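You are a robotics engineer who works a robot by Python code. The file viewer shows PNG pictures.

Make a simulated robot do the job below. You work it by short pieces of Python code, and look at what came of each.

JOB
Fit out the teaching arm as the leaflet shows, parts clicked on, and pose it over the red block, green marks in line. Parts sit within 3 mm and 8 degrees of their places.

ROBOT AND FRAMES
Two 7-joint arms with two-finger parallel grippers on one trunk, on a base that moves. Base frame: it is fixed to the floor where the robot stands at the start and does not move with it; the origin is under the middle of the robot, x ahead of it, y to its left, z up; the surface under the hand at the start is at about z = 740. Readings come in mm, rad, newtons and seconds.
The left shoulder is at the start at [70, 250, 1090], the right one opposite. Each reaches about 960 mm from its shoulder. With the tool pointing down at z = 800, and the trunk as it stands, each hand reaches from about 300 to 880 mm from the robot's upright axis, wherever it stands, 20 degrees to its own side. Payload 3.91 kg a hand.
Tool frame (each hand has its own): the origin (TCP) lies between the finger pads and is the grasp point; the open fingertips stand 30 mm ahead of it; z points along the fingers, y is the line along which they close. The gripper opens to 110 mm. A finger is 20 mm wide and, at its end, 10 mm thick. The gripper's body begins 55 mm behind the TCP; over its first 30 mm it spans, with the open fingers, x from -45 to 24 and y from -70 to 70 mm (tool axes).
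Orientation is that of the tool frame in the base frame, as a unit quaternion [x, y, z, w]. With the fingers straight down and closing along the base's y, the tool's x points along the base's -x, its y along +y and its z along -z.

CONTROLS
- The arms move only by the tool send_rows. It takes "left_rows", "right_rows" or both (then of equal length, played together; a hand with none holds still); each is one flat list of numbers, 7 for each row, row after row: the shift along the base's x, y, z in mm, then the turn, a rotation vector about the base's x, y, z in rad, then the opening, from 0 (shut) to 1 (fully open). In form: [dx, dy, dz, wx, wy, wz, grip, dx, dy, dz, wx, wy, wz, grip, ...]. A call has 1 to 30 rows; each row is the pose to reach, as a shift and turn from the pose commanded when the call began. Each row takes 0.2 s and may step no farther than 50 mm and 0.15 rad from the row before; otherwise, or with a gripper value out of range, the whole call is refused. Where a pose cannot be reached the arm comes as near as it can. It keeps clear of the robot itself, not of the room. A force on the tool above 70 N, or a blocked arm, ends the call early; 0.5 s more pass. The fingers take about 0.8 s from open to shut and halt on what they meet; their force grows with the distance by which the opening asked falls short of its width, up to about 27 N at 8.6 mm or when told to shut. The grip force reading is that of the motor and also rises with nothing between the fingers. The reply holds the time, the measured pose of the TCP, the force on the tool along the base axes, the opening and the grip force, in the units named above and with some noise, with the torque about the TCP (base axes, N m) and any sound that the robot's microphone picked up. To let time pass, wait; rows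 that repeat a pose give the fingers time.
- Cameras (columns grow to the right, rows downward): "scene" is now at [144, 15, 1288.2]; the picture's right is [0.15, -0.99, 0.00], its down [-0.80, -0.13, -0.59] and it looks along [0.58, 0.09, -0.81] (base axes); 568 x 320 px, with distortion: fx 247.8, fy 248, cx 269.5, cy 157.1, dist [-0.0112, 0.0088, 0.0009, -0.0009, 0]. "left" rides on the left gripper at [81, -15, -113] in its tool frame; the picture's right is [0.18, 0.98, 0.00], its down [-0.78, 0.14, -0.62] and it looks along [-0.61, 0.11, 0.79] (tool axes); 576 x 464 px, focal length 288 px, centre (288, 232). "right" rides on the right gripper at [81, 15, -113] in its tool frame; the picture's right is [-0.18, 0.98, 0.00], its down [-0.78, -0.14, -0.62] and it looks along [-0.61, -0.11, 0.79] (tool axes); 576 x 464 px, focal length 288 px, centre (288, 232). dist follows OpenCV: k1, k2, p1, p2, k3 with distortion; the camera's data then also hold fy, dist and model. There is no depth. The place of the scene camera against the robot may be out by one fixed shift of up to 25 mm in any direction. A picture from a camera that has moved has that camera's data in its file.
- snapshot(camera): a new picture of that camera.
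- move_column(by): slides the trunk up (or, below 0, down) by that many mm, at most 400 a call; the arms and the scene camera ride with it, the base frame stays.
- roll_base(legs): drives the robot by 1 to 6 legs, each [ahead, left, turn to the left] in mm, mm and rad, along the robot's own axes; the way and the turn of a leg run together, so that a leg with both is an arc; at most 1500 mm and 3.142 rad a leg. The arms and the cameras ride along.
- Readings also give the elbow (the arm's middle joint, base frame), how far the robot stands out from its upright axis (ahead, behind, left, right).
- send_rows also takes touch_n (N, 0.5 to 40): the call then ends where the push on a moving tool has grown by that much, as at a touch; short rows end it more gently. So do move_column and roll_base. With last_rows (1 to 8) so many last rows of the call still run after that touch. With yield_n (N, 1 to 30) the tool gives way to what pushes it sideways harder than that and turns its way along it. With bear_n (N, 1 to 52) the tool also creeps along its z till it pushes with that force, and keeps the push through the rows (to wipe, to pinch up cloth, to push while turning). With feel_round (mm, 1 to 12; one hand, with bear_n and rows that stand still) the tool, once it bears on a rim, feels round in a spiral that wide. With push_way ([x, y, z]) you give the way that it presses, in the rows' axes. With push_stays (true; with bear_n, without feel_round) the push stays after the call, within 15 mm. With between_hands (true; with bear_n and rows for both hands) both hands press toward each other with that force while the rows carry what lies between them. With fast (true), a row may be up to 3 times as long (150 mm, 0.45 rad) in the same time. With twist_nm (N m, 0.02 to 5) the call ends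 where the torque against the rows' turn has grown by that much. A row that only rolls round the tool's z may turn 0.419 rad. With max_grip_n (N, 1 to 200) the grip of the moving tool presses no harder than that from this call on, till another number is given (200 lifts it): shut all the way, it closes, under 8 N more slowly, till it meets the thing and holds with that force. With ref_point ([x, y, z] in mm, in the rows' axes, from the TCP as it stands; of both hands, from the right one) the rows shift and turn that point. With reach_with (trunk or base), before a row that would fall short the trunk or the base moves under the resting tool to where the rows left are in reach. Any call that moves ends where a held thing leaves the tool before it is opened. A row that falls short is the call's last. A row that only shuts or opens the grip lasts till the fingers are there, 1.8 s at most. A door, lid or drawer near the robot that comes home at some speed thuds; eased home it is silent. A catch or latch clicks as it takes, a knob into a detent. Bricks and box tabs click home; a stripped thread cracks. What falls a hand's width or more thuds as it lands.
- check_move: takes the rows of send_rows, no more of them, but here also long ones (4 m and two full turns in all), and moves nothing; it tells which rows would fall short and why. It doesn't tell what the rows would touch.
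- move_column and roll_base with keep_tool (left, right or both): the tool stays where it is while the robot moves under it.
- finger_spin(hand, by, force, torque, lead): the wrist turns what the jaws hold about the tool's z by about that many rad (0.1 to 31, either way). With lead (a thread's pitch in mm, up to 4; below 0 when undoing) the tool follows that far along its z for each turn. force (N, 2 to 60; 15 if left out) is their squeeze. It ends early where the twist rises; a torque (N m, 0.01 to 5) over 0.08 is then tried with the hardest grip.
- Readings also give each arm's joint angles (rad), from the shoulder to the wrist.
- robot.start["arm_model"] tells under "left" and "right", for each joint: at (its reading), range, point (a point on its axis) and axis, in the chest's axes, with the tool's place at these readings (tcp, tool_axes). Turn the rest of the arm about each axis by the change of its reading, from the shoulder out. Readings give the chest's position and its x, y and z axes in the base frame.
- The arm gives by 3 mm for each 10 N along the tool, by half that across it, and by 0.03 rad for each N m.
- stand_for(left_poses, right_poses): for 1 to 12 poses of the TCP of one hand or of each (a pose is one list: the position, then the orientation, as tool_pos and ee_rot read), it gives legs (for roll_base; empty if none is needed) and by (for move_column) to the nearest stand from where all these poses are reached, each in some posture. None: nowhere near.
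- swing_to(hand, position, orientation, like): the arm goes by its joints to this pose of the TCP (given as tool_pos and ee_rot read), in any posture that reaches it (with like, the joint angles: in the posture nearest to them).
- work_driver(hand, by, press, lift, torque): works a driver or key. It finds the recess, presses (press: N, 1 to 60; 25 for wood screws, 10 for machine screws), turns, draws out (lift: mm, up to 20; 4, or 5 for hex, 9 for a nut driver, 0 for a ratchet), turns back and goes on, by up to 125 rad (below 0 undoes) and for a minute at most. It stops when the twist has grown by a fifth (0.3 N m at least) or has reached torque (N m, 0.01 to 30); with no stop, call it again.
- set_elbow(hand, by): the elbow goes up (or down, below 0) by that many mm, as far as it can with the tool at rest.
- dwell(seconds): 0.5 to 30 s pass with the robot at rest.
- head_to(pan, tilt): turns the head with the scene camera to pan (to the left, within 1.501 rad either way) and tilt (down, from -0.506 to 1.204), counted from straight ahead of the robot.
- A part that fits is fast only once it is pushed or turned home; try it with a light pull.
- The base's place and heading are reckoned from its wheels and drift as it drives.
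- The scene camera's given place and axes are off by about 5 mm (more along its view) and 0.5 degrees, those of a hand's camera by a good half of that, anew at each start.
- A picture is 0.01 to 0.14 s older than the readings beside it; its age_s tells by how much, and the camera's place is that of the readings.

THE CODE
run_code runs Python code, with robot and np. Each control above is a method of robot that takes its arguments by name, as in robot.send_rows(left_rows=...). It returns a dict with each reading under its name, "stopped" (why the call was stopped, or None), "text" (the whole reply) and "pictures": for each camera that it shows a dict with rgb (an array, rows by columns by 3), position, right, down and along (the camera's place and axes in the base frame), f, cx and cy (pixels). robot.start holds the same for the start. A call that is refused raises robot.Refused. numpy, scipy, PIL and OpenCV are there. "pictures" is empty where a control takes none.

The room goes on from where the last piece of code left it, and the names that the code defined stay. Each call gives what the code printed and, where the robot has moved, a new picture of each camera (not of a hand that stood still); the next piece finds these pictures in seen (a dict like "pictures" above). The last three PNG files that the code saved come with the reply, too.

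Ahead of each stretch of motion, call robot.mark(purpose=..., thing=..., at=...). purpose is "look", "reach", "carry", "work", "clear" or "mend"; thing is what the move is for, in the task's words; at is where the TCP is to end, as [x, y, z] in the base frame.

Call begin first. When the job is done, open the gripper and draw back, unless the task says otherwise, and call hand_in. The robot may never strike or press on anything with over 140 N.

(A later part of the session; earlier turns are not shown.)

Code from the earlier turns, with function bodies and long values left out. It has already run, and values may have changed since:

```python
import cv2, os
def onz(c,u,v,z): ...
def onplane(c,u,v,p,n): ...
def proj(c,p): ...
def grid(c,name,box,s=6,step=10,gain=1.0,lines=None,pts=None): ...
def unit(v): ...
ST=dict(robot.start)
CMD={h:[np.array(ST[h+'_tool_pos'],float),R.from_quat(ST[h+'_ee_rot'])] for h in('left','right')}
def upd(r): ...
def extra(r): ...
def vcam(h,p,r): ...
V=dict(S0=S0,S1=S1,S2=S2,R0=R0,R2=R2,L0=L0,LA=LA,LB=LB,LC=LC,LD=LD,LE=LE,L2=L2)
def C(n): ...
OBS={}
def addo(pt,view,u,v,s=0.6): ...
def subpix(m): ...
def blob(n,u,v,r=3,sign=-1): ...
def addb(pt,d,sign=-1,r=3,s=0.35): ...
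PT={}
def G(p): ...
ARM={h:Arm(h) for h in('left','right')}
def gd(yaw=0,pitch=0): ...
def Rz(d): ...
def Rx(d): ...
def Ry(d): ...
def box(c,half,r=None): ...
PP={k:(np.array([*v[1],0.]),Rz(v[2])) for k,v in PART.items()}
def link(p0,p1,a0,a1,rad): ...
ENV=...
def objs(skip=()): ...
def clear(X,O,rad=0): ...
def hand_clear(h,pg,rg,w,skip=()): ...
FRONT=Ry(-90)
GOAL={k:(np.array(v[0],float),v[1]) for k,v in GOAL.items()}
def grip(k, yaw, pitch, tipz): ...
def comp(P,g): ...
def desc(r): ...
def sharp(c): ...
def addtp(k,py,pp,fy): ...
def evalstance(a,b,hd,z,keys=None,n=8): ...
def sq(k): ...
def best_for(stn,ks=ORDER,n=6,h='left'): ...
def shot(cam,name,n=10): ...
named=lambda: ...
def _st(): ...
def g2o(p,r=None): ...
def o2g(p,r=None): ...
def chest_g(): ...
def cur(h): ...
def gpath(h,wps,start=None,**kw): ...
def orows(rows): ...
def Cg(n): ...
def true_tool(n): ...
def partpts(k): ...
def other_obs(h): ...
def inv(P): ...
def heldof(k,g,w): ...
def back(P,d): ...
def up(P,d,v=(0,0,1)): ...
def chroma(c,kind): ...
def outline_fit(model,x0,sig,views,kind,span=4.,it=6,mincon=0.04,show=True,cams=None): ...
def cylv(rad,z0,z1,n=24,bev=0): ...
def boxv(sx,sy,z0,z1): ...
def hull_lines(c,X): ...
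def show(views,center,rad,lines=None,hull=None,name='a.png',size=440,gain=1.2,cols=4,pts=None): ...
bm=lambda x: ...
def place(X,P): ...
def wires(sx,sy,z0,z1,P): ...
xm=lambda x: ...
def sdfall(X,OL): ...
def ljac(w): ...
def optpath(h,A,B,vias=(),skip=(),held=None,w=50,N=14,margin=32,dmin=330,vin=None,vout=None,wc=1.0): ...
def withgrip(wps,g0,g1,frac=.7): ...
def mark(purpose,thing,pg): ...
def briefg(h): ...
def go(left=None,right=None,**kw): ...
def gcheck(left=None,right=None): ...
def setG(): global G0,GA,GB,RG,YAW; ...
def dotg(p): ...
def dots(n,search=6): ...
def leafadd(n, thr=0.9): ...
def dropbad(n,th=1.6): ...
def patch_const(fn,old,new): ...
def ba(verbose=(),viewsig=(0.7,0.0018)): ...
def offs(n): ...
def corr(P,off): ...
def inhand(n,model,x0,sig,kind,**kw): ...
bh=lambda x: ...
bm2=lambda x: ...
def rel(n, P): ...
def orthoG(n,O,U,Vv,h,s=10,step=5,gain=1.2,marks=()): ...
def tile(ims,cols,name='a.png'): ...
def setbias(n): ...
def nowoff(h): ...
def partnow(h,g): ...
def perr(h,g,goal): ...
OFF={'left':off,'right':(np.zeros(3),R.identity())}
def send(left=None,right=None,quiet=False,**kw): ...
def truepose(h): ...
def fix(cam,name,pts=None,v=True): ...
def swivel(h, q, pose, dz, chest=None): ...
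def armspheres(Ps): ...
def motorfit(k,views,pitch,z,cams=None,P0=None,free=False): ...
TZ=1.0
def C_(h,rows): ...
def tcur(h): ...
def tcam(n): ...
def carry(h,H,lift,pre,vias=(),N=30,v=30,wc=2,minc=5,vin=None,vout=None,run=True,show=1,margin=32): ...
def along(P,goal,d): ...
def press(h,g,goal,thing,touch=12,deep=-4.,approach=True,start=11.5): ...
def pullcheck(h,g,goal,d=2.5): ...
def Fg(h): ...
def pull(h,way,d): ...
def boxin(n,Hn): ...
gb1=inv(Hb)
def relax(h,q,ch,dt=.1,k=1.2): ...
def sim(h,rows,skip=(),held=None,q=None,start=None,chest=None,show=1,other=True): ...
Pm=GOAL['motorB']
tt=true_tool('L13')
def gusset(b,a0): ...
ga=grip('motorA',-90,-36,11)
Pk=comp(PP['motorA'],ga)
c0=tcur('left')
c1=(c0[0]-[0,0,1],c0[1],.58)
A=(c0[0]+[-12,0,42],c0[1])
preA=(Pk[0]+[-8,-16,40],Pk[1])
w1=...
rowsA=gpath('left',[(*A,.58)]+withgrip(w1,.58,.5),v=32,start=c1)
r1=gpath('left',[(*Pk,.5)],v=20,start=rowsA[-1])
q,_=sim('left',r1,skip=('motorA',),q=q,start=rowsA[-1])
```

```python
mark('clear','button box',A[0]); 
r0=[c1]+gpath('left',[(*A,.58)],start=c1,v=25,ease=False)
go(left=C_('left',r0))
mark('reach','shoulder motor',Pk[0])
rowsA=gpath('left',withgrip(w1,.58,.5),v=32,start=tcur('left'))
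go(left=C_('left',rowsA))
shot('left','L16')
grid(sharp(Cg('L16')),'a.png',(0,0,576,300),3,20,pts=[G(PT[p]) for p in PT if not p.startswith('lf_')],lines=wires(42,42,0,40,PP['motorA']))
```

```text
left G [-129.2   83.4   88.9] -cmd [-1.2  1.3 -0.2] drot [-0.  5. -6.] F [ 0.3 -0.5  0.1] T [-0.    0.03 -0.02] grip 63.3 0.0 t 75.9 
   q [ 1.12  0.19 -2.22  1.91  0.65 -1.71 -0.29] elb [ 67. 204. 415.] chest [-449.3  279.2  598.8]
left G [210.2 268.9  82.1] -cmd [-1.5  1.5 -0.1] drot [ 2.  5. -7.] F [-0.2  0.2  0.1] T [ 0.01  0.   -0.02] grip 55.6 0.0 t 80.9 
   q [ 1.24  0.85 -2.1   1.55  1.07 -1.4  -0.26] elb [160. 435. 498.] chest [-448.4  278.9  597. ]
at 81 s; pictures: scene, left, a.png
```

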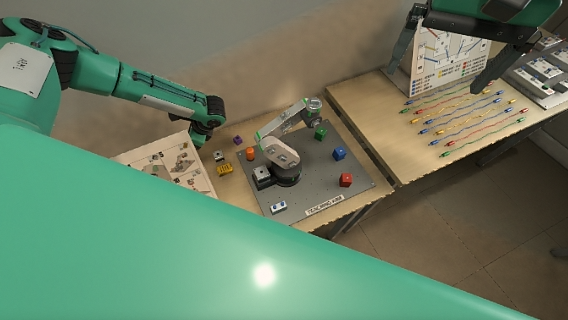

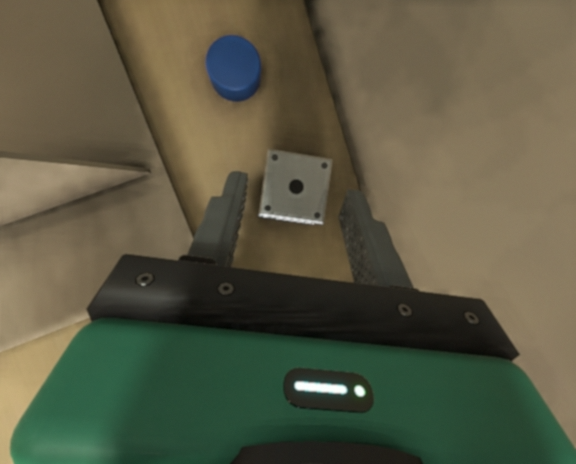

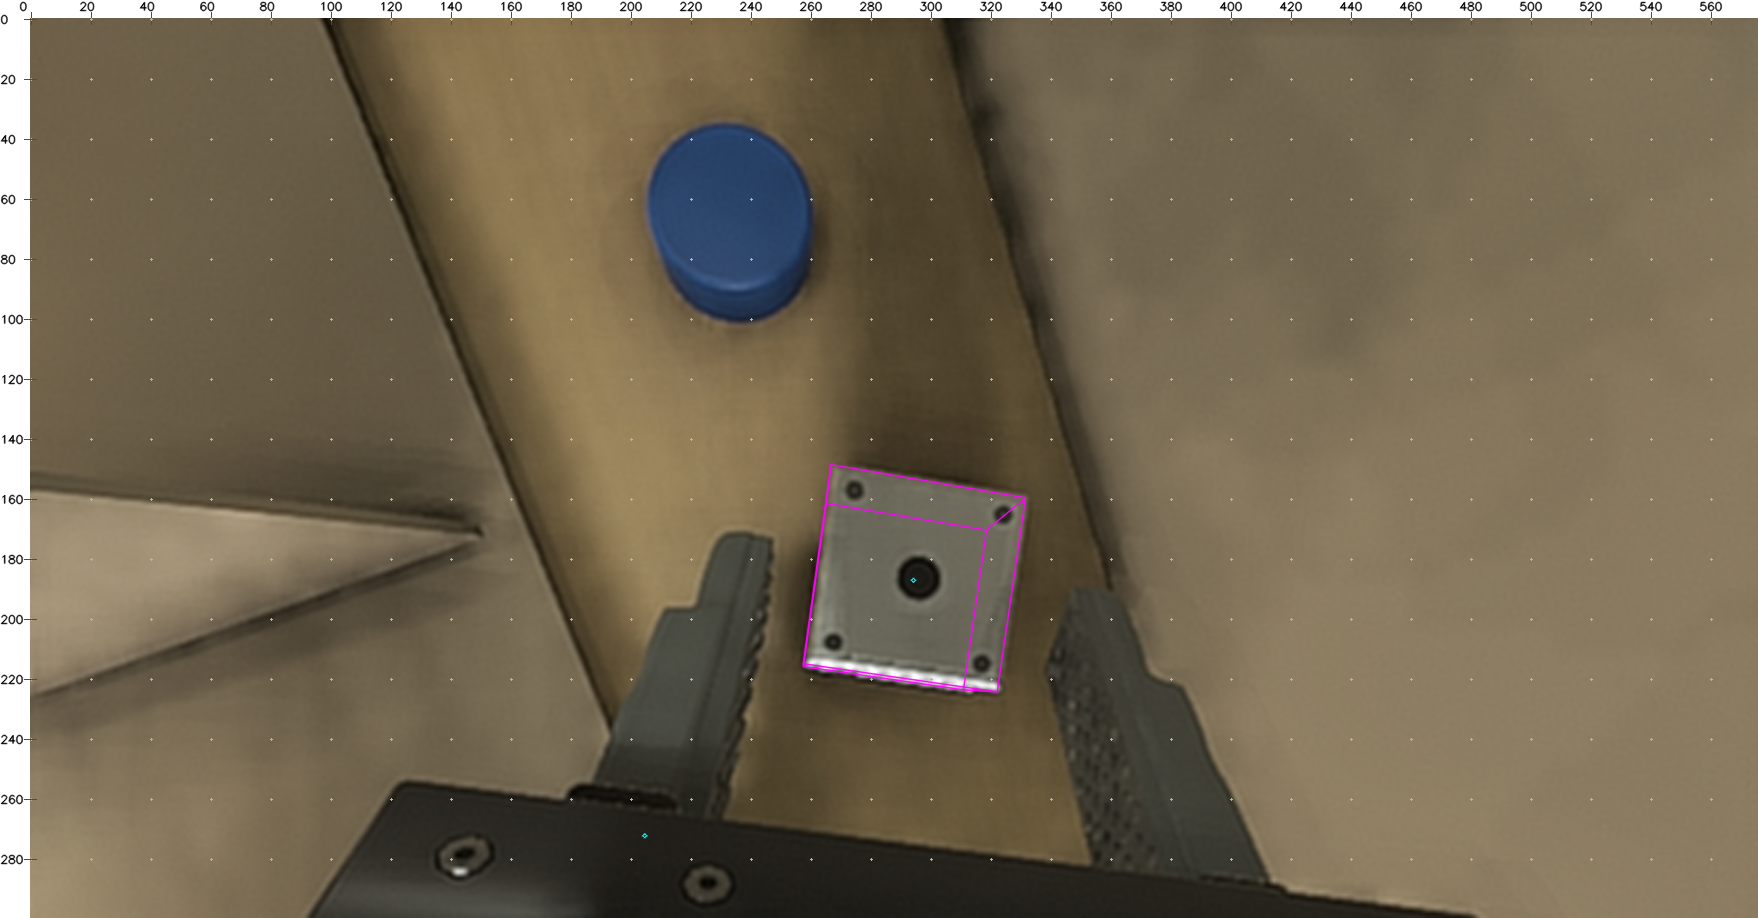

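```python
def motorpts(k,views,pitch,z,tag):
    for i,l in enumerate([[0,0,0]]+[[x*pitch/2,y*pitch/2,0] for x in(-1,1) for y in(-1,1)]):
        X=place(np.array(l)+[0,0,z],PP[k])
        for n in views:
            c=Cg(n); u,v=proj(c,X); sc=c['f']/((X-c['position'])@c['along'])
            if 5<u<571 and 5<v<255:
                u2,v2=blob(n,u,v,(5.5 if i==0 else 2.2)*sc+1.5,-1)
                if np.hypot(u2-u,v2-v)<2.5*sc+1: addo(f'{tag}{i}',n,u2,v2,.35)
motorpts('motorA',['R0','LE','L8','L16'],32,40,'mAs'); ba(('L16',)); OFF['left']=offs('L16')
PP['motorA']=motorfit('motorA',['L8','L16','R0'],32,40); Pk=comp(PP['motorA'],ga)
r1=gpath('left',[(*Pk,.5)],v=22,start=tcur('left')); go(left=C_('left',r1+[(*Pk,0.)]))
shot('left','L17')
Hm=motorfit('motorA',None,32,40,cams={'L17':tcam('L17')},P0=inv(ga),free=True); print('nominal',inv(ga)[0],np.degrees(inv(ga)[1].as_rotvec()))
motorpts('motorA',['L17'],32,40,'mAs'); ba(('L17',)); offs('L17'); print(inv(rel('L17',PP['motorA']))[0])
show([tcam('L17')],Hm[0]+Hm[1].apply([0,0,20]),55,lines=wires(42,42,0,40,inv(ga)),size=600)
```

```text
L16 5 rms 0.10 [-0.6  0.4 -0.1] [-0.3 -0.4  0.1] sd [0.6 0.5 0.9]
L16 true [211.2 269.1  82.1] true-cmd [-0.4  1.7 -0.2] [ 1.  5. -4.] true-reading [ 1.1  0.2 -0.1] [-1.  1.  3.]
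motorA 14 dots, med 0.09 px [223.7 291.    0.7] [ -0.    0.  -25.9] pitch 32.1
left G [218.3 283.4  41.9] -cmd [-1.8  2.5 -0.1] drot [1. 3. 1.] F [-0.1 -0.9  0.7] T [0.02 0.05 0.07] grip 41.6 27.5 t 83.0 
   q [ 1.16  0.82 -2.1   1.44  1.05 -1.33 -0.28] elb [155. 428. 478.] chest [-448.6  278.8  597. ]
motorA 5 dots, med 0.08 px [-17.3   1.3  38.1] [104.8 104.9  34. ] pitch 32.0
nominal [-16.716  -0.     38.717] [106.651 106.651  34.653]
L17 5 rms 0.20 [ 0.6  1.2 -0.2] [-0.6  0.4 -0.7] sd [0.5 0.5 0.7]
L17 true [219.5 282.5  41.9] true-cmd [-0.7  1.7 -0.1] [2. 1. 2.] true-reading [ 1.2 -0.8 -0. ] [ 1. -2.  2.]
[-16.628  -0.025  38.851]
at 83 s; pictures: scene, left, a.png
```

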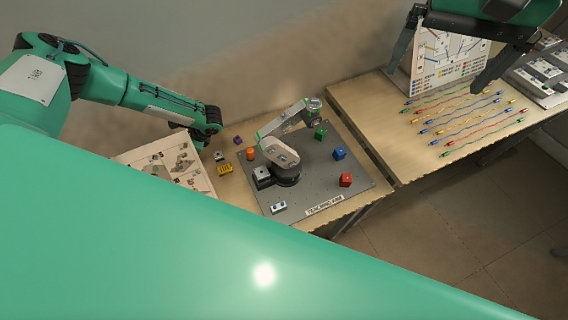

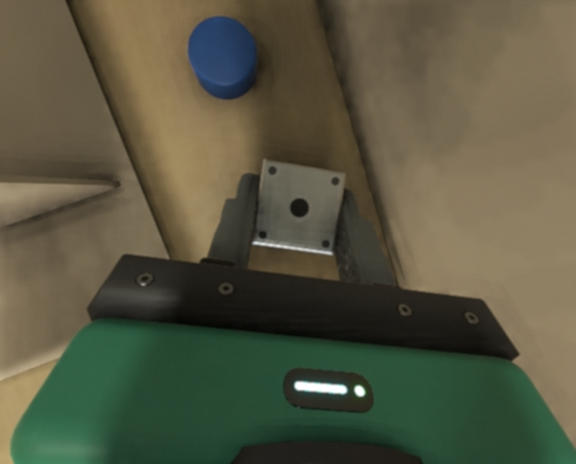

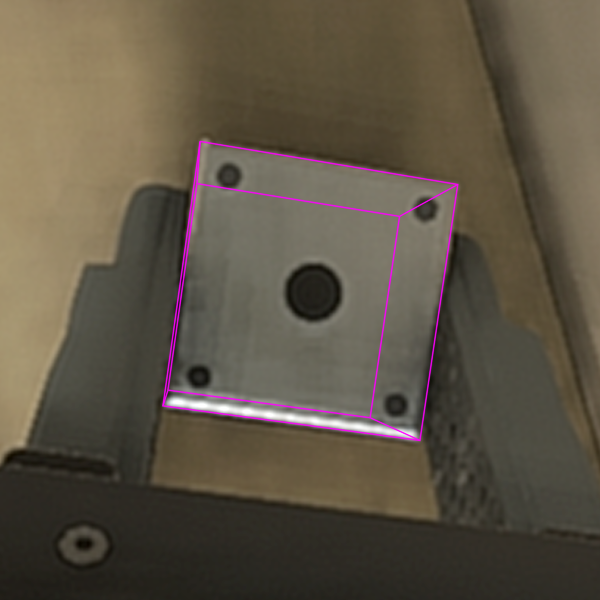

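```python
ga1=inv((inv(ga)[0]+[0,.3,0],inv(ga)[1])); H=heldof('motorA',ga1,42)
GOAL['motorA']=(np.array([-27,1.3,117.]),Rx(-30)*FRONT*Rz(90)); Pf=comp(GOAL['motorA'],ga1)
UP1=np.array([0,.5,.866])
pre=(Pf[0]+[-32,0,0]+UP1*45,Pf[1])
viasA=[(np.array([180,190,110.]),gd(-70,-20)),(np.array([80,170,115.]),gd(-30,-5)),(np.array([-60,150,140.]),gd(-15,25))]
rows,ok=carry('left',H,[-6,-12,40],pre,viasA,N=36,run=False,show=3)
c=vcam('left',*pre); print(proj(c,[[-35,1.3,117],[-35,36,178],[-35,71,238]]))
```

```text
0 [219. 279.  60.] body 18.3 wall fing 19.8 table arm 24.2 leaflet joint 0.47 3 part 8.8 table [157. 432. 484.]
2 [201. 256.  91.] body 28.7 wall fing 37.2 wall arm 34.0 leaflet joint 0.51 3 part 44.3 wall [160. 429. 494.]
4 [181. 222.  99.] body 42.8 leaflet fing 40.1 small1 arm 51.5 leaflet joint 0.54 6 part 24.7 small1 [159. 416. 488.]
6 [164. 192. 103.] body 31.7 leaflet fing 37.0 small1 arm 62.6 wall joint 0.55 6 part 24.5 small1 [158. 411. 483.]
8 [143. 171. 111.] body 34.8 leaflet fing 43.7 small1 arm 62.4 wall joint 0.6 6 part 28.5 small1 [157. 420. 481.]
10 [117. 158. 118.] body 31.3 leaflet fing 46.8 beacon arm 67.0 wall joint 0.68 6 part 31.9 beacon [156. 439. 480.]
12 [ 83. 154. 127.] body 39.4 fore fing 44.6 motorB arm 55.5 leaflet joint 0.78 4 part 37.2 beacon [153. 468. 482.]
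14 [ 38. 163. 136.] body 19.1 leaflet fing 33.1 motorB arm 44.6 leaflet joint 0.54 4 part 29.9 motorB [147. 502. 484.]
16 [ -6. 179. 142.] body 23.9 leaflet fing 38.0 leaflet arm 70.1 leaflet joint 0.33 4 part 39.2 motorB [136. 525. 472.]
18 [-41. 170. 144.] body 30.1 upper fing 50.1 motorB arm 89.2 leaflet joint 0.23 4 part 35.8 motorB [124. 509. 432.]
20 [-66. 133. 146.] body 38.7 upper fing 52.0 motorB arm 50.1 leaflet joint 0.25 4 part 30.5 motorB [105. 455. 377.]
22 [-85.  92. 150.] body 53.7 upper fing 39.4 upper arm 7.9 leaflet joint 0.27 6 part 21.7 upper [ 76. 404. 335.]
24 [-93.  58. 156.] body 68.1 upper fing 39.2 upper arm -1.1 leaflet joint 0.14 6 part 21.6 upper [ 48. 369. 308.]
26 [-99.  33. 163.] body 83.2 upper fing 39.3 upper arm 10.8 leaflet joint 0.05 6 part 27.1 upper [ 20. 344. 288.]
27 [-100.   28.  164.] body 88.5 upper fing 41.3 upper arm 16.8 leaflet joint 0.03 6 part 30.0 upper [ 12. 341. 283.]
28 rows body 16.4 leaflet @15 | fing 19.8 table @0 | arm -1.1 leaflet @24 | own 97  @24 | joint 0.03 6 @27 | ik -0.1  @0 | part 8.8 table @0 
   q [ 0.61  0.35 -1.63  1.94 -0.39 -1.98  2.47] elbow [ 12. 341. 283.]
NOT RUN
[[290.194 144.576]
 [275.484 243.053]
 [262.232 338.88 ]]
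at 83 s; pictures: none, as the robot has not moved
```

```python
ch=chest_g(); q0=np.array(ST['left_joint angles']); c0=tcur('left')
for dz in(30,60,100):
    x,M,Ps,As=ARM['left'].fk(q0,(ch[0]+[0,0,dz],ch[1])); X,rad=armspheres(Ps); print(dz,clear(X,objs(('motorA',)),rad),hand_clear('left',c0[0]+[0,0,dz],c0[1],42,('motorA',)))
A=(c0[0]+[0,0,100],c0[1],0.)
viasA=[(np.array([170,190,140.]),gd(-70,-20)),(np.array([80,170,135.]),gd(-30,-5)),(np.array([-60,150,150.]),gd(-15,25))]
w2=optpath('left',A,pre,vias=viasA,held=H,wc=2,N=36)
rows=gpath('left',w2,start=A,v=32)
q,_=sim('left',rows,held=H,start=A,chest=(ch[0]+[0,0,100],ch[1]),show=4)
r2=gpath('left',[along(Pf,GOAL['motorA'],12),Pf],start=rows[-1],v=20); q,_=sim('left',r2,held=H,q=q,start=rows[-1],chest=(ch[0]+[0,0,100],ch[1]))
```

```text
30 (25.8, 'leaflet') ((17.8, 'wall'), (24.1, 'wall'))
60 (36.6, 'leaflet') ((17.8, 'wall'), (24.1, 'wall'))
100 (48.9, 'leaflet') ((17.8, 'wall'), (24.1, 'wall'))
0 [209. 271. 141.] body 22.7 wall fing 29.9 wall arm 53.7 leaflet joint 0.48 3 part 36.8 wall [153. 421. 570.]
3 [178. 222. 144.] body 45.5 wall fing 64.5 wall arm 63.1 wall joint 0.6 3 part 69.9 small1 [149. 400. 557.]
6 [141. 193. 165.] body 31.4 leaflet fing 73.0 leaflet arm 72.1 wall joint 0.65 6 part 68.6 leaflet [151. 414. 562.]
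9 [103. 173. 190.] body 46.0 fore fing 67.1 leaflet arm 70.8 wall joint 0.74 3 part 59.8 leaflet [152. 449. 572.]
12 [ 61. 161. 209.] body 26.8 fore fing 41.0 fore arm 75.4 wall joint 0.6 4 part 54.9 leaflet [146. 488. 572.]
15 [  8. 160. 203.] body 26.5 upper fing 34.0 upper arm 91.7 wall joint 0.42 4 part 44.5 fore [127. 511. 538.]
18 [-48. 139. 182.] body 24.7 upper fing 33.2 upper arm 125.8 wall joint 0.4 4 part 29.8 upper [ 88. 482. 461.]
21 [-89.  88. 158.] body 60.4 upper fing 37.6 upper arm 74.3 leaflet joint 0.41 6 part 20.8 upper [ 26. 421. 387.]
24 [-99.  34. 162.] body 84.1 upper fing 40.7 upper arm 81.1 leaflet joint 0.26 6 part 28.2 upper [-24. 372. 353.]
25 [-100.   28.  164.] body 88.6 upper fing 41.5 upper arm 86.8 leaflet joint 0.25 6 part 30.2 upper [-32. 367. 349.]
26 rows body 22.7 wall @0 | fing 29.9 wall @0 | arm 53.7 leaflet @0 | own 93  @22 | joint 0.25 6 @25 | ik -0.1  @0 | part 20.8 upper @21 
   q [ 0.45  0.32 -1.57  1.68 -0.51 -1.76  2.53] elbow [-32. 367. 349.]
5 rows body 58.2 upper @4 | fing 10.0 upper @4 | arm 91.1 leaflet @0 | own 107  @0 | joint 0.27 6 @0 | ik -0.1  @2 | part -1.0 upper @4 
   q [ 0.43  0.29 -1.5   1.51 -0.53 -1.6   2.55] elbow [-43. 362. 344.]
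at 83 s; pictures: none, as the robot has not moved
```

```python
def column(by,**kw):
    r=robot.move_column(by=by,**kw); upd(r); extra(r)
    for h in CMD:
        if kw.get('keep_tool') not in(h,'both'): CMD[h][0]=CMD[h][0]+[0,0,by]
    briefg('left'); return r
mark('carry','shoulder motor',Pf[0])
column(100)
rows=gpath('left',w2,start=tcur('left'),v=32); q,wst=sim('left',rows,held=H,start=tcur('left'))
gcheck(left=C_('left',rows))
if min(wst[k][0] for k in('body','fing','arm','part'))>12:
    go(left=C_('left',rows))
    fix('left','L18')
    grid(sharp(Cg('L18')),'a.png',(0,0,576,300),3,20,pts=[G(PT[p]) for p in PT if not p.startswith('lf_')],lines=wires(16,16,0,8.5,GOAL['motorA'])+wires(24,24,0,0,GOAL['motorA']))
```

```text
left G [219.7 281.4 142.2] -cmd [-0.5  0.6  0.2] drot [-1.  2. -1.] F [ 0.7 -0.3 -2.1] T [-0.    0.01  0.02] grip 41.6 26.8 t 84.8 
   q [ 1.17  0.82 -2.12  1.44  1.06 -1.32 -0.28] elb [156. 427. 576.] chest [-447.1  280.1  698.3]
26 rows body 22.7 wall @0 | fing 29.9 wall @0 | arm 53.7 leaflet @0 | own 93  @22 | joint 0.25 6 @25 | ik -0.1  @0 | part 20.8 upper @21 
   q [ 0.45  0.32 -1.58  1.67 -0.51 -1.76  2.54] elbow [-31. 366. 351.]
every row is in reach
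left G [-102.6   26.3  165.7] -cmd [-2.9 -0.1  1.4] drot [ 4. -1. -5.] F [-0.2  0.3 -2.4] T [ 0.02  0.03 -0.01] grip 41.6 27.0 t 90.4 
   q [ 0.43  0.31 -1.56  1.67 -0.54 -1.76  2.52] elb [-36. 369. 349.] chest [-449.2  279.2  699.6]
(0, 0) L18 true [-100.7   29.   163.7] true-cmd [-0.9  2.6 -0.6] [ 3. -1. -5.] true-reading [ 1.9  2.7 -2. ] [-1. -0. -0.]
at 90 s; pictures: scene, right, left, a.png
```

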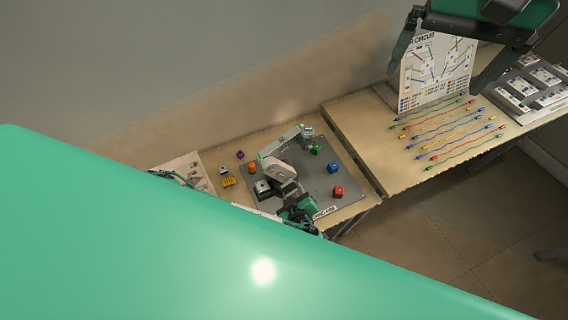

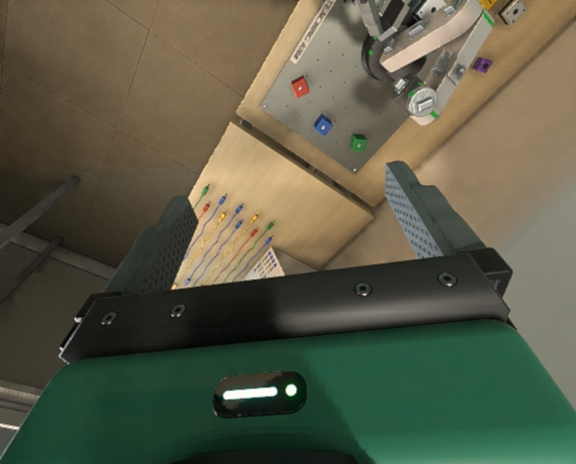

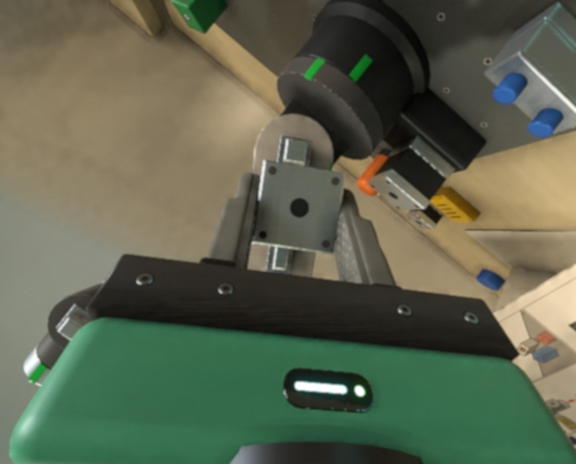

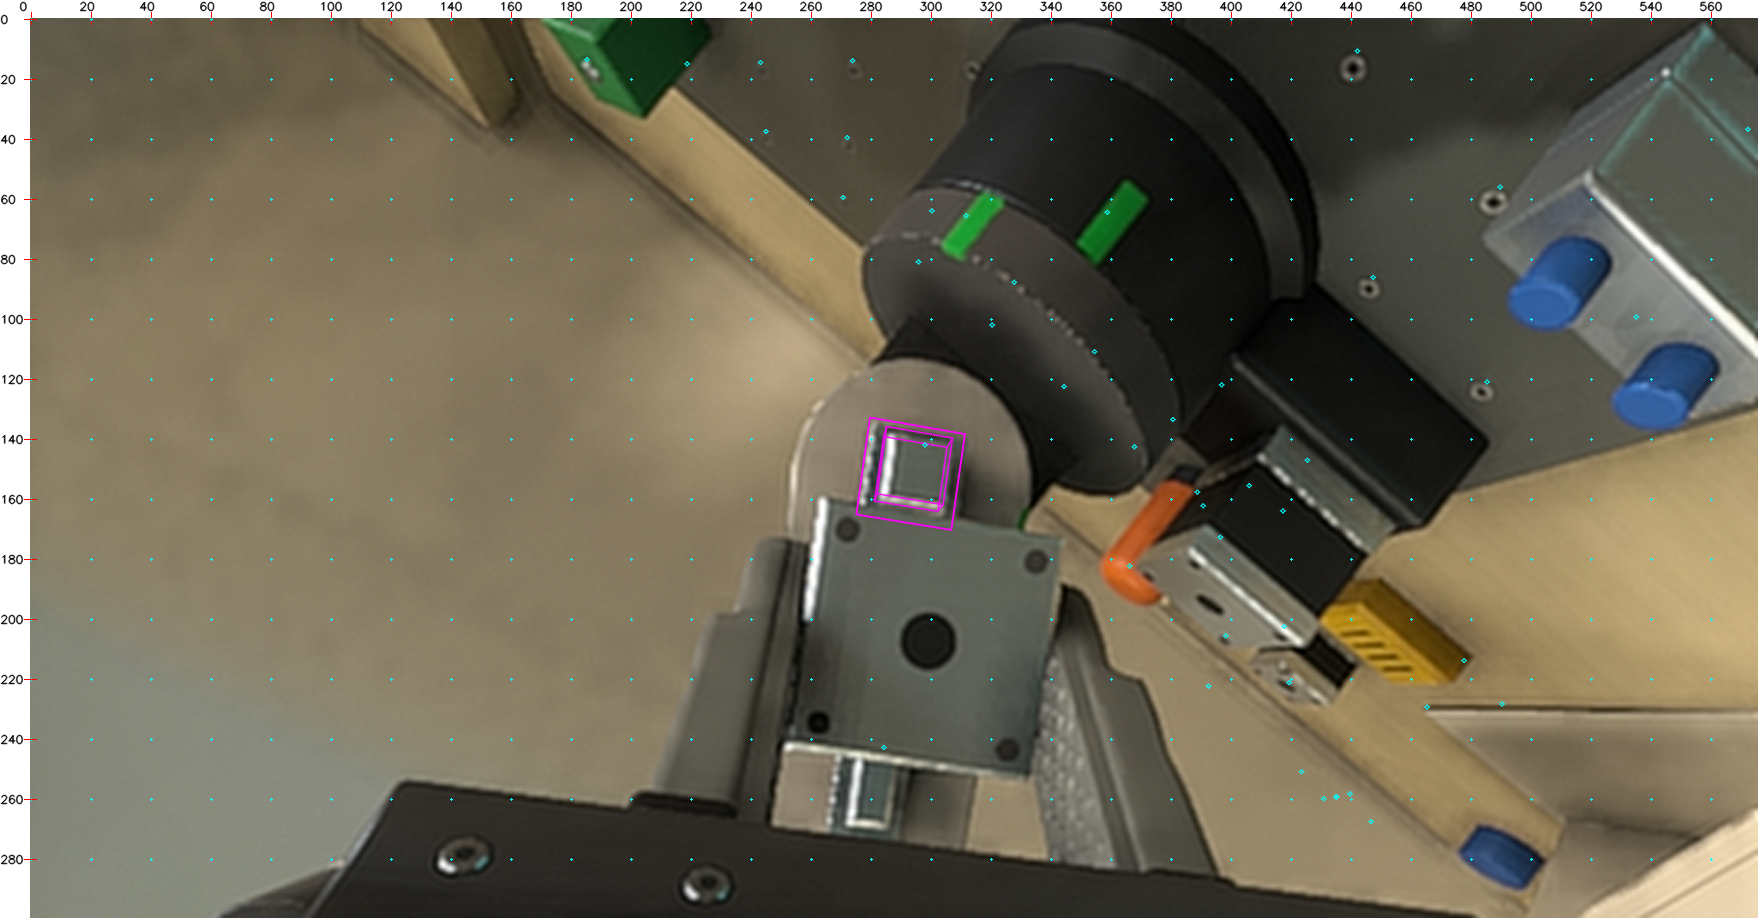

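```python
def mandots(n,uvs,r=3.5,off=(0,0)):
    c=Cg(n); ids=[f'd_{i}_{j}' for i in range(-3,4) for j in range(-6,3)]; Q=proj(c,np.array([dotg(p) for p in ids]))+off
    for uv in uvs:
        k=np.linalg.norm(Q-uv[:2],axis=1).argmin(); addb(ids[k],{n:(*uv[:2],uv[2] if len(uv)>2 else r)},-1,s=.4)
def markfit(n,uv,r=14):
    g_=chroma(V[n],'green'); Y,X=np.mgrid[:g_.shape[0],:g_.shape[1]]; m=(np.hypot(X-uv[0],Y-uv[1])<r); t=.5*g_[m].max(); m&=g_>t; return X[m].mean(),Y[m].mean()
mandots('L18',[(440.5,16.5),(487.5,61),(446,89.5),(483.3,124.2),(314,17,2.5),(274.5,17.5,2.5),(273,42.5,2)],off=(0,4))
addb('gm_baseFix',dict(L18=(*markfit('L18',(360,68),18),0),L14=(*markfit('L14',(440,115),18),0),L15=(*markfit('L15',(470,118),22),0)))
addb('gm_baseTur',dict(L18=(*markfit('L18',(313,69),16),0)))
addb('greenscr',dict(L18=(186.5,17,0)));addb('mS1',dict(L18=(418,221.5,0)));addb('footR',dict(L18=(464.5,230.5,0)));addb('mBf0',dict(L18=(393,195,0)))
ba(('L18',)); OFF['left']=offs('L18'); print({p:G(PT[p]).round(1) for p in('gm_baseFix','gm_baseTur')})
S1x=np.array([0,-.866,.5])
tile([orthoG(n,[a,1.3,117],S1x,UP1,20,11,marks=[(r_,r_)]) for a,r_ in((-27,24),(-35,16)) for n in('L18','S0','R3','L14')],4)
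```

```text
L18 13 rms 1.07 [-0.8 -0.8 -2.4] [ 0.5  0.7 -1.3] sd [0.5 0.5 0.5]
L18 true [-103.1   27.5  163.2] true-cmd [-3.2  1.3 -0.8] [ 2. -1. -5.] true-reading [-0.3  1.4 -2.2] [-2.  0. -0.]
{'gm_baseFix': array([-50. ,   1. ,  48.3]), 'gm_baseTur': array([-42.5, -24.1,  65.7])}
at 90 s; pictures: a.png
```

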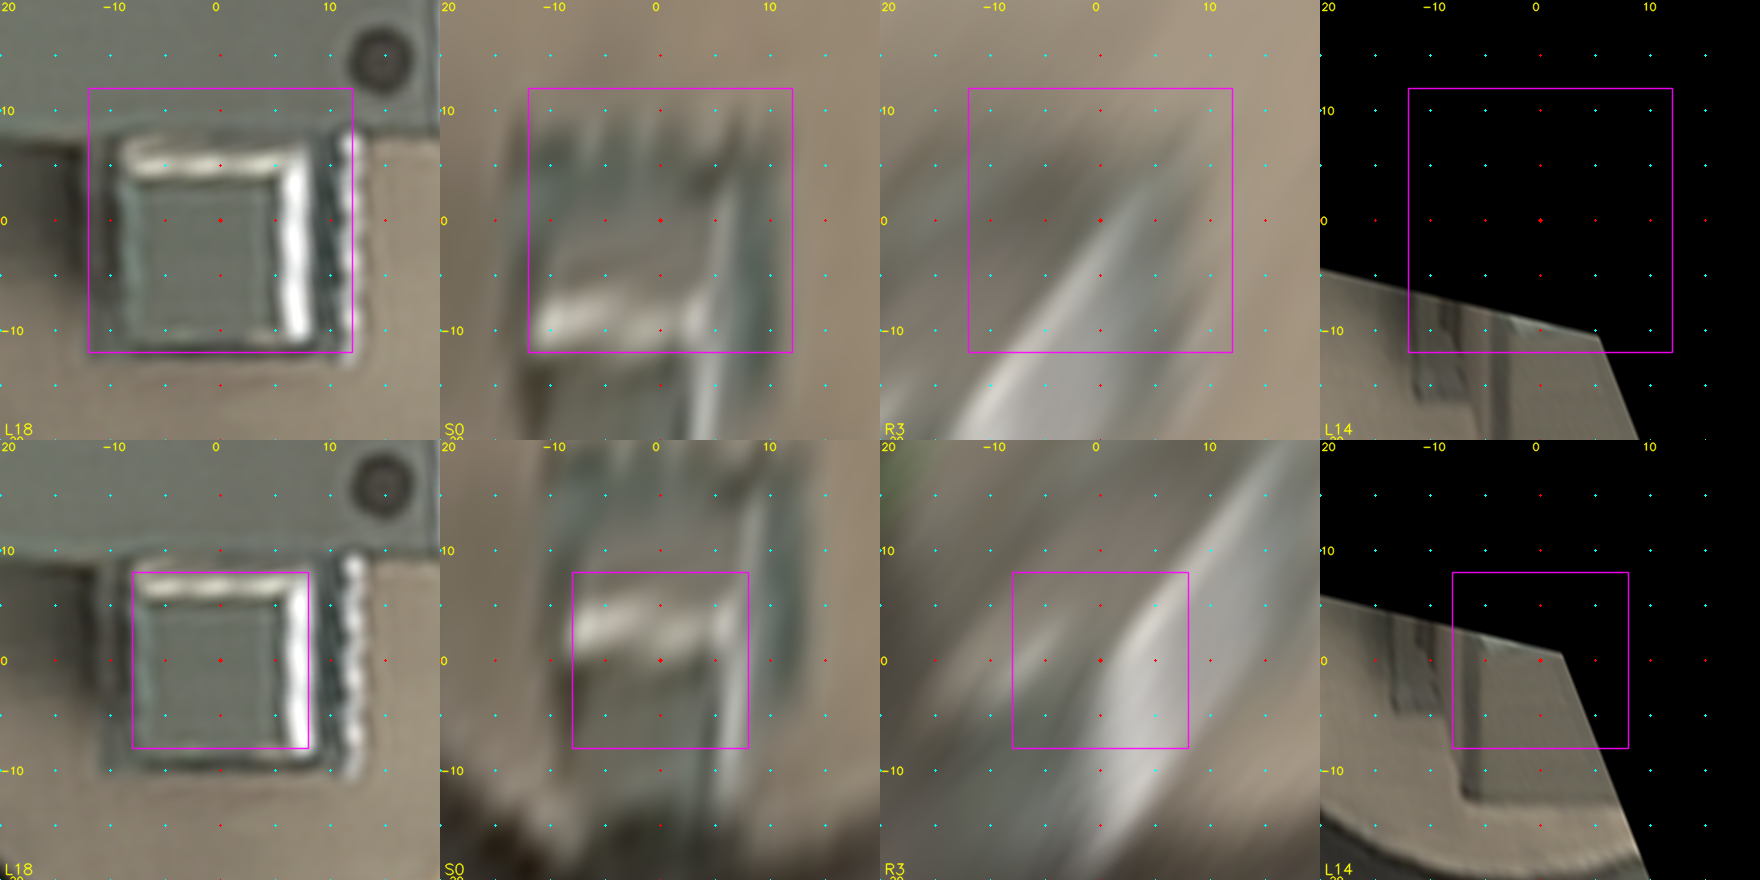

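```python
def resid(n,th=.8): print({p:(proj(C(n),PT[p])-o[n][:2]).round(1) for p,o in OBS.items() if n in o and p in PT and np.linalg.norm(proj(C(n),PT[p])-o[n][:2])>th})
resid('L18')
for p,o in OBS.items():
    if 'L18' in o and p in PT and np.linalg.norm(proj(C('L18'),PT[p])-o['L18'][:2])>1.8: del o['L18']
ba(('L18',)); OFF['left']=offs('L18')
tile([orthoG(n,[a,1.3,117],S1x,UP1,20,11,marks=[(r_,r_)]) for a,r_ in((-30.3,24),(-38.3,16)) for n in('L18','S0','R3','L14')],4)
Hm=motorfit('motorA',None,32,40,cams={'L18':tcam('L18')},P0=inv(ga),free=True)
```

```text
{'mS1': array([0.6, 0.7]), 'd_1_-3': array([1.1, 0.1]), 'd_0_-2': array([-4.2, -3. ])}
L18 12 rms 0.36 [-0.5 -1.1 -2.1] [ 0.2  0.8 -1.1] sd [0.5 0.5 0.5]
L18 true [-102.7   27.6  162.9] true-cmd [-2.9  1.3 -1.1] [ 2. -1. -5.] true-reading [-0.   1.5 -2.5] [-2.  0.  0.]
motorA 5 dots, med 0.10 px [-17.8   1.2  37.5] [104.2 104.5  35.3] pitch 32.2
at 90 s; pictures: a.png
```

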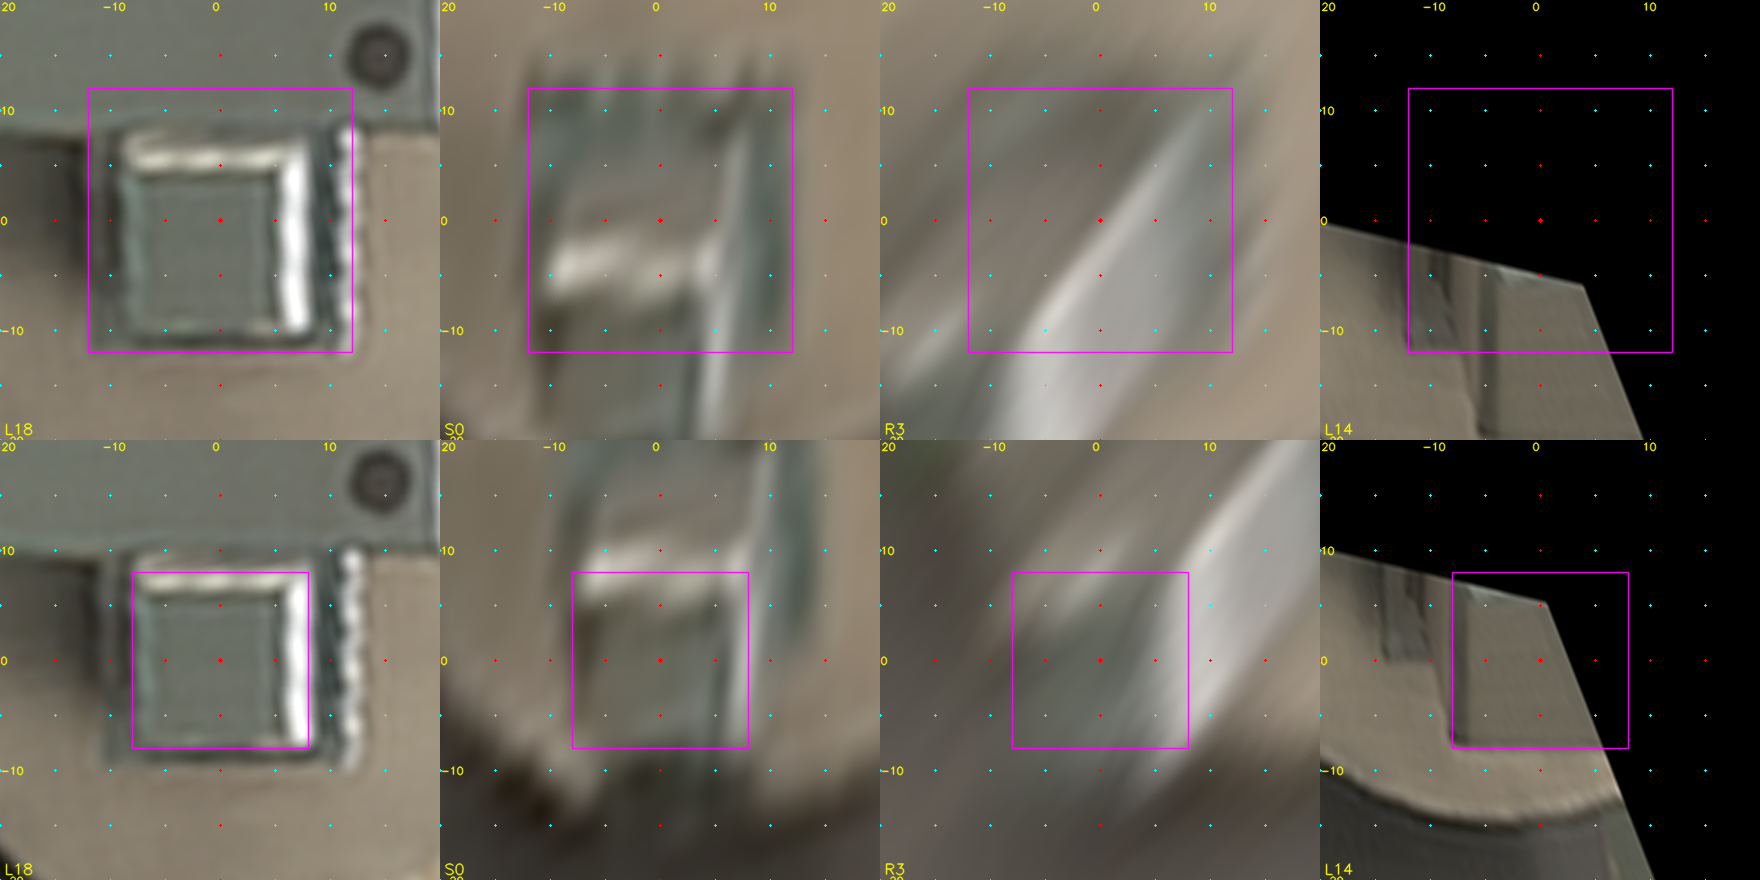

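```python
def track(new,old,h=8,m=7,thr=.85,only=None):
    co,cn=C(old),C(new); go_=cv2.cvtColor(V[old]['flt'],cv2.COLOR_RGB2GRAY); gn=cv2.cvtColor(V[new]['flt'],cv2.COLOR_RGB2GRAY); got=[]
    for p,o in OBS.items():
        if old not in o or p not in PT or new in o or p.startswith('lf_') or (only and not p.startswith(only)): continue
        X=PT[p]; 
        if (X-cn['position'])@cn['along']<20: continue
        u,v=proj(cn,X)
        if not(h+3<u<gn.shape[1]-h-3 and h+3<v<gn.shape[0]-h-3): continue
        nrm=np.array([0,0,1.]) if p.startswith(('d_','scr','mS','mB','mA')) else unit(co['position']-X)
        Q=np.array([proj(co,onplane(cn,u+a,v+b,X,nrm)) for a,b in((0,0),(1,0),(0,1))]); Aff=np.c_[Q[1]-Q[0],Q[2]-Q[0]]
        Mx=np.c_[Aff,np.array(o[old][:2])-Aff@[h,h]]; tp=cv2.warpAffine(go_,Mx,(2*h+1,2*h+1),flags=cv2.INTER_CUBIC|cv2.WARP_INVERSE_MAP,borderMode=cv2.BORDER_REPLICATE)
        r=subpix(cv2.matchTemplate(cv2.getRectSubPix(gn,(2*(h+m)+1,)*2,(float(u),float(v))),tp,cv2.TM_CCOEFF_NORMED))
        if r and r[2]>thr: addo(p,new,u+r[0]-m,v+r[1]-m,max(o[old][2],.45)); got.append(p)
    return len(got)
def fix(cam,name,prev=(),v=True):
    shot(cam,name); k=[dots(name),leafadd(name)]+[track(name,o) for o in prev]; ba()
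    bad=[p for p,o in OBS.items() if name in o and p in PT and np.linalg.norm(proj(C(name),PT[p])-o[name][:2])>1.8]
    for p in bad: del OBS[p][name]
    if bad: ba()
    e=[np.linalg.norm(proj(C(name),PT[p])-o[name][:2]) for p,o in OBS.items() if name in o and p in PT]
    print(k,'kept',len(e),'rms %.2f'%(np.sqrt(np.mean(np.square(e))) if e else -1),end=' ')
    if cam!='scene': OFF[cam]=offs(name)
def approach(h,g,goal,start=12.):
    Pf=comp(goal,g); c=tcur(h); e=comp(inv(goal),comp(c[:2],inv(g)))[0]; lat=np.hypot(*e[:2])
    wps=[along(Pf,goal,start)] if lat<6 else [(along(Pf,goal,start+min(6,(e[2]-start)*.4))[0]+goal[1].apply([e[0]*.15,e[1]*.15,0]),Pf[1]),along(Pf,goal,start)]
    go(**{h:C_(h,gpath(h,wps,start=c,v=20))})
def press(h,g,goal,thing,touch=16,deep=-8.,start=10.5):
    Pf=comp(goal,g); perr(h,g,goal)
    mark('work',thing+' (press onto its stud)',Pf[0])
    rows=[(*along(Pf,goal,z),0.) for z in np.arange(start,deep-.1,-2.5)]
    r=go(**{h:C_(h,rows)},touch_n=touch); perr(h,g,goal); return r
GOAL['motorA']=(np.array([-30.3,1.3,117.]),Rx(-30)*FRONT*Rz(90))
ENV['upper']=link((1.3,117),(71.3,238),-30,-1,26)
approach('left',ga1,GOAL['motorA'])
fix('left','L19',('L18',))
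r=press('left',ga1,GOAL['motorA'],'shoulder motor')
fix('left','L20',('L19',)); print(comp(true_tool('L20'),inv(ga1))[0])
```

```text
left G [-80.9   4.1 127.6] -cmd [-0.3 -0.2  1.3] drot [ 0. -1. -5.] F [ 0.3 -0.6 -3.5] T [-0.03  0.03  0.01] grip 41.6 27.1 t 92.1 
   q [ 0.43  0.27 -1.53  1.51 -0.53 -1.64  2.57] elb [-46. 356. 348.] chest [-449.2  278.8  699.3]
[(1, array([-1.1,  1.8])), 0, 8] kept 8 rms 0.55 L19 true [-82.1   5.8 125.9] true-cmd [-1.5  1.6 -0.3] [-0.  2. -3.] true-reading [-1.2  1.7 -1.6] [-0.  3.  2.]
   part vs seat (seat axes): [-0.1 -0.7 10.7] rot [ 0.1 -0.2  0.1]
  >> heard: snap
left G [-72.6   6.2 125.9] -cmd [-9.6  2.1  0.5] drot [ 1.  2. -3.] F [-13.1   2.6  -4.1] T [-0.29 -0.11  0.  ] grip 41.6 27.3 t 94.0 
   q [ 0.45  0.29 -1.54  1.51 -0.51 -1.62  2.57] elb [-36. 357. 349.] chest [-452.   278.1  698.8]
   part vs seat (seat axes): [ 0.  0. -7.] rot [0. 0. 0.]
[(3, array([-1.4,  1. ])), 0, 7] kept 9 rms 0.55 L20 true [-72.3   6.  125. ] true-cmd [-9.3  1.9 -0.4] [-1.  4. -3.] true-reading [ 0.3 -0.3 -0.9] [-1.  3.  0.]
[-31.127   1.595 116.734]
at 94 s; pictures: scene, left
```

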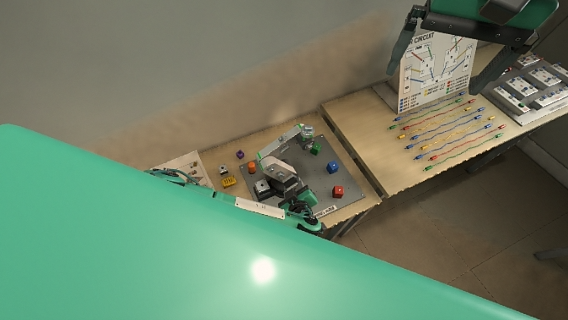

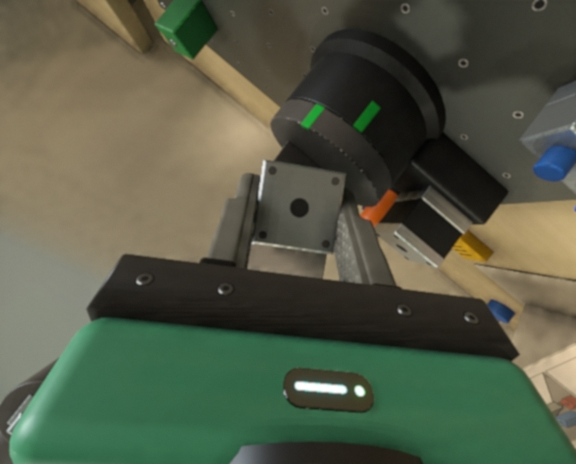

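```python
OFF['left']=(np.array([-1.5,1.6,-.3]),OFF['left'][1])
pull('left',[-1,0,0],10.3)
PP['motorA']=GOAL['motorA']
cm=lambda x:place(np.vstack([boxv(x[3],x[4],0,x[5]-1.5),boxv(x[3]-3,x[4]-3,0,x[5])]),(np.array([x[0],x[1],TZ]),Rz(x[2])))
xc=outline_fit(cm,[97,191,0,32,48,14],[4,4,4,4,4,4],['R0','L3','L6','L7','L9','L10','L18'],'yellow',5)
PP['cover1']=(np.array([xc[0],xc[1],TZ]),Rz(xc[2]))
show(['R0','L6','L7','L18'],PP['cover1'][0]+[0,0,8],38,lines=wires(xc[3],xc[4],0,xc[5],PP['cover1']))
xc2=outline_fit(cm,[200,519,-48,*xc[3:]],[4,4,4,.3,.3,.3],['LE','L2','R2'],'yellow',5)
PP['cover2']=(np.array([xc2[0],xc2[1],TZ]),Rz(xc2[2]))
capm=lambda x:cylv(x[2],0,x[3],bev=2)+[x[0],x[1],TZ]
x3=outline_fit(capm,[212,386,19,16],[5,5,3,6],['LE','L2','L16','L17','L18'],'blue',5)
xp2=outline_fit(capm,[-132,243,19,16],[5,5,3,6],['S0','S1','L12','L14','L15','L4','L5'],'blue',5)
xp1=outline_fit(capm,[-119,332,19,16],[5,5,3,6],['S0','S1','L12'],'blue',5)
tile([show([n],[x[0],x[1],9],32,hull=[capm(x)],name=None) for n,x in(('L16',x3),('L17',x3),('L14',xp2),('L12',xp1))],4,'b.png')
```

```text
left G [-72.6   6.2 125.8] -cmd [0.7 2.1 0.4] drot [-0.  2. -1.] F [3.2 1.5 1.8] T [-0.12  0.1  -0.11] grip 41.6 27.2 t 94.9 
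   q [ 0.44  0.29 -1.53  1.51 -0.52 -1.62  2.57] elb [-44. 358. 347.] chest [-449.   278.7  699.8]
   force along the stud -3.2
fit [ 98.52 191.5    0.93  34.01  51.55  13.37] n {'R0': 83, 'L3': 63, 'L6': 197, 'L7': 210, 'L9': 121, 'L10': 115, 'L18': 82} med 0.29 px
fit [199.97 520.15 -49.68  33.95  51.97  13.41] n {'LE': 75, 'L2': 53, 'R2': 37} med 0.21 px
fit [211.76 385.96  18.7   18.6 ] n {'LE': 52, 'L2': 26, 'L16': 113, 'L17': 149, 'L18': 44} med 0.32 px
fit [-133.79  240.78   18.39   19.35] n {'S0': 28, 'S1': 32, 'L12': 38, 'L14': 110, 'L15': 83, 'L4': 26, 'L5': 39} med 0.36 px
fit [-121.06  327.95   18.76   19.3 ] n {'S0': 30, 'S1': 42, 'L12': 51} med 0.39 px
at 95 s; pictures: scene, a.png, b.png
```

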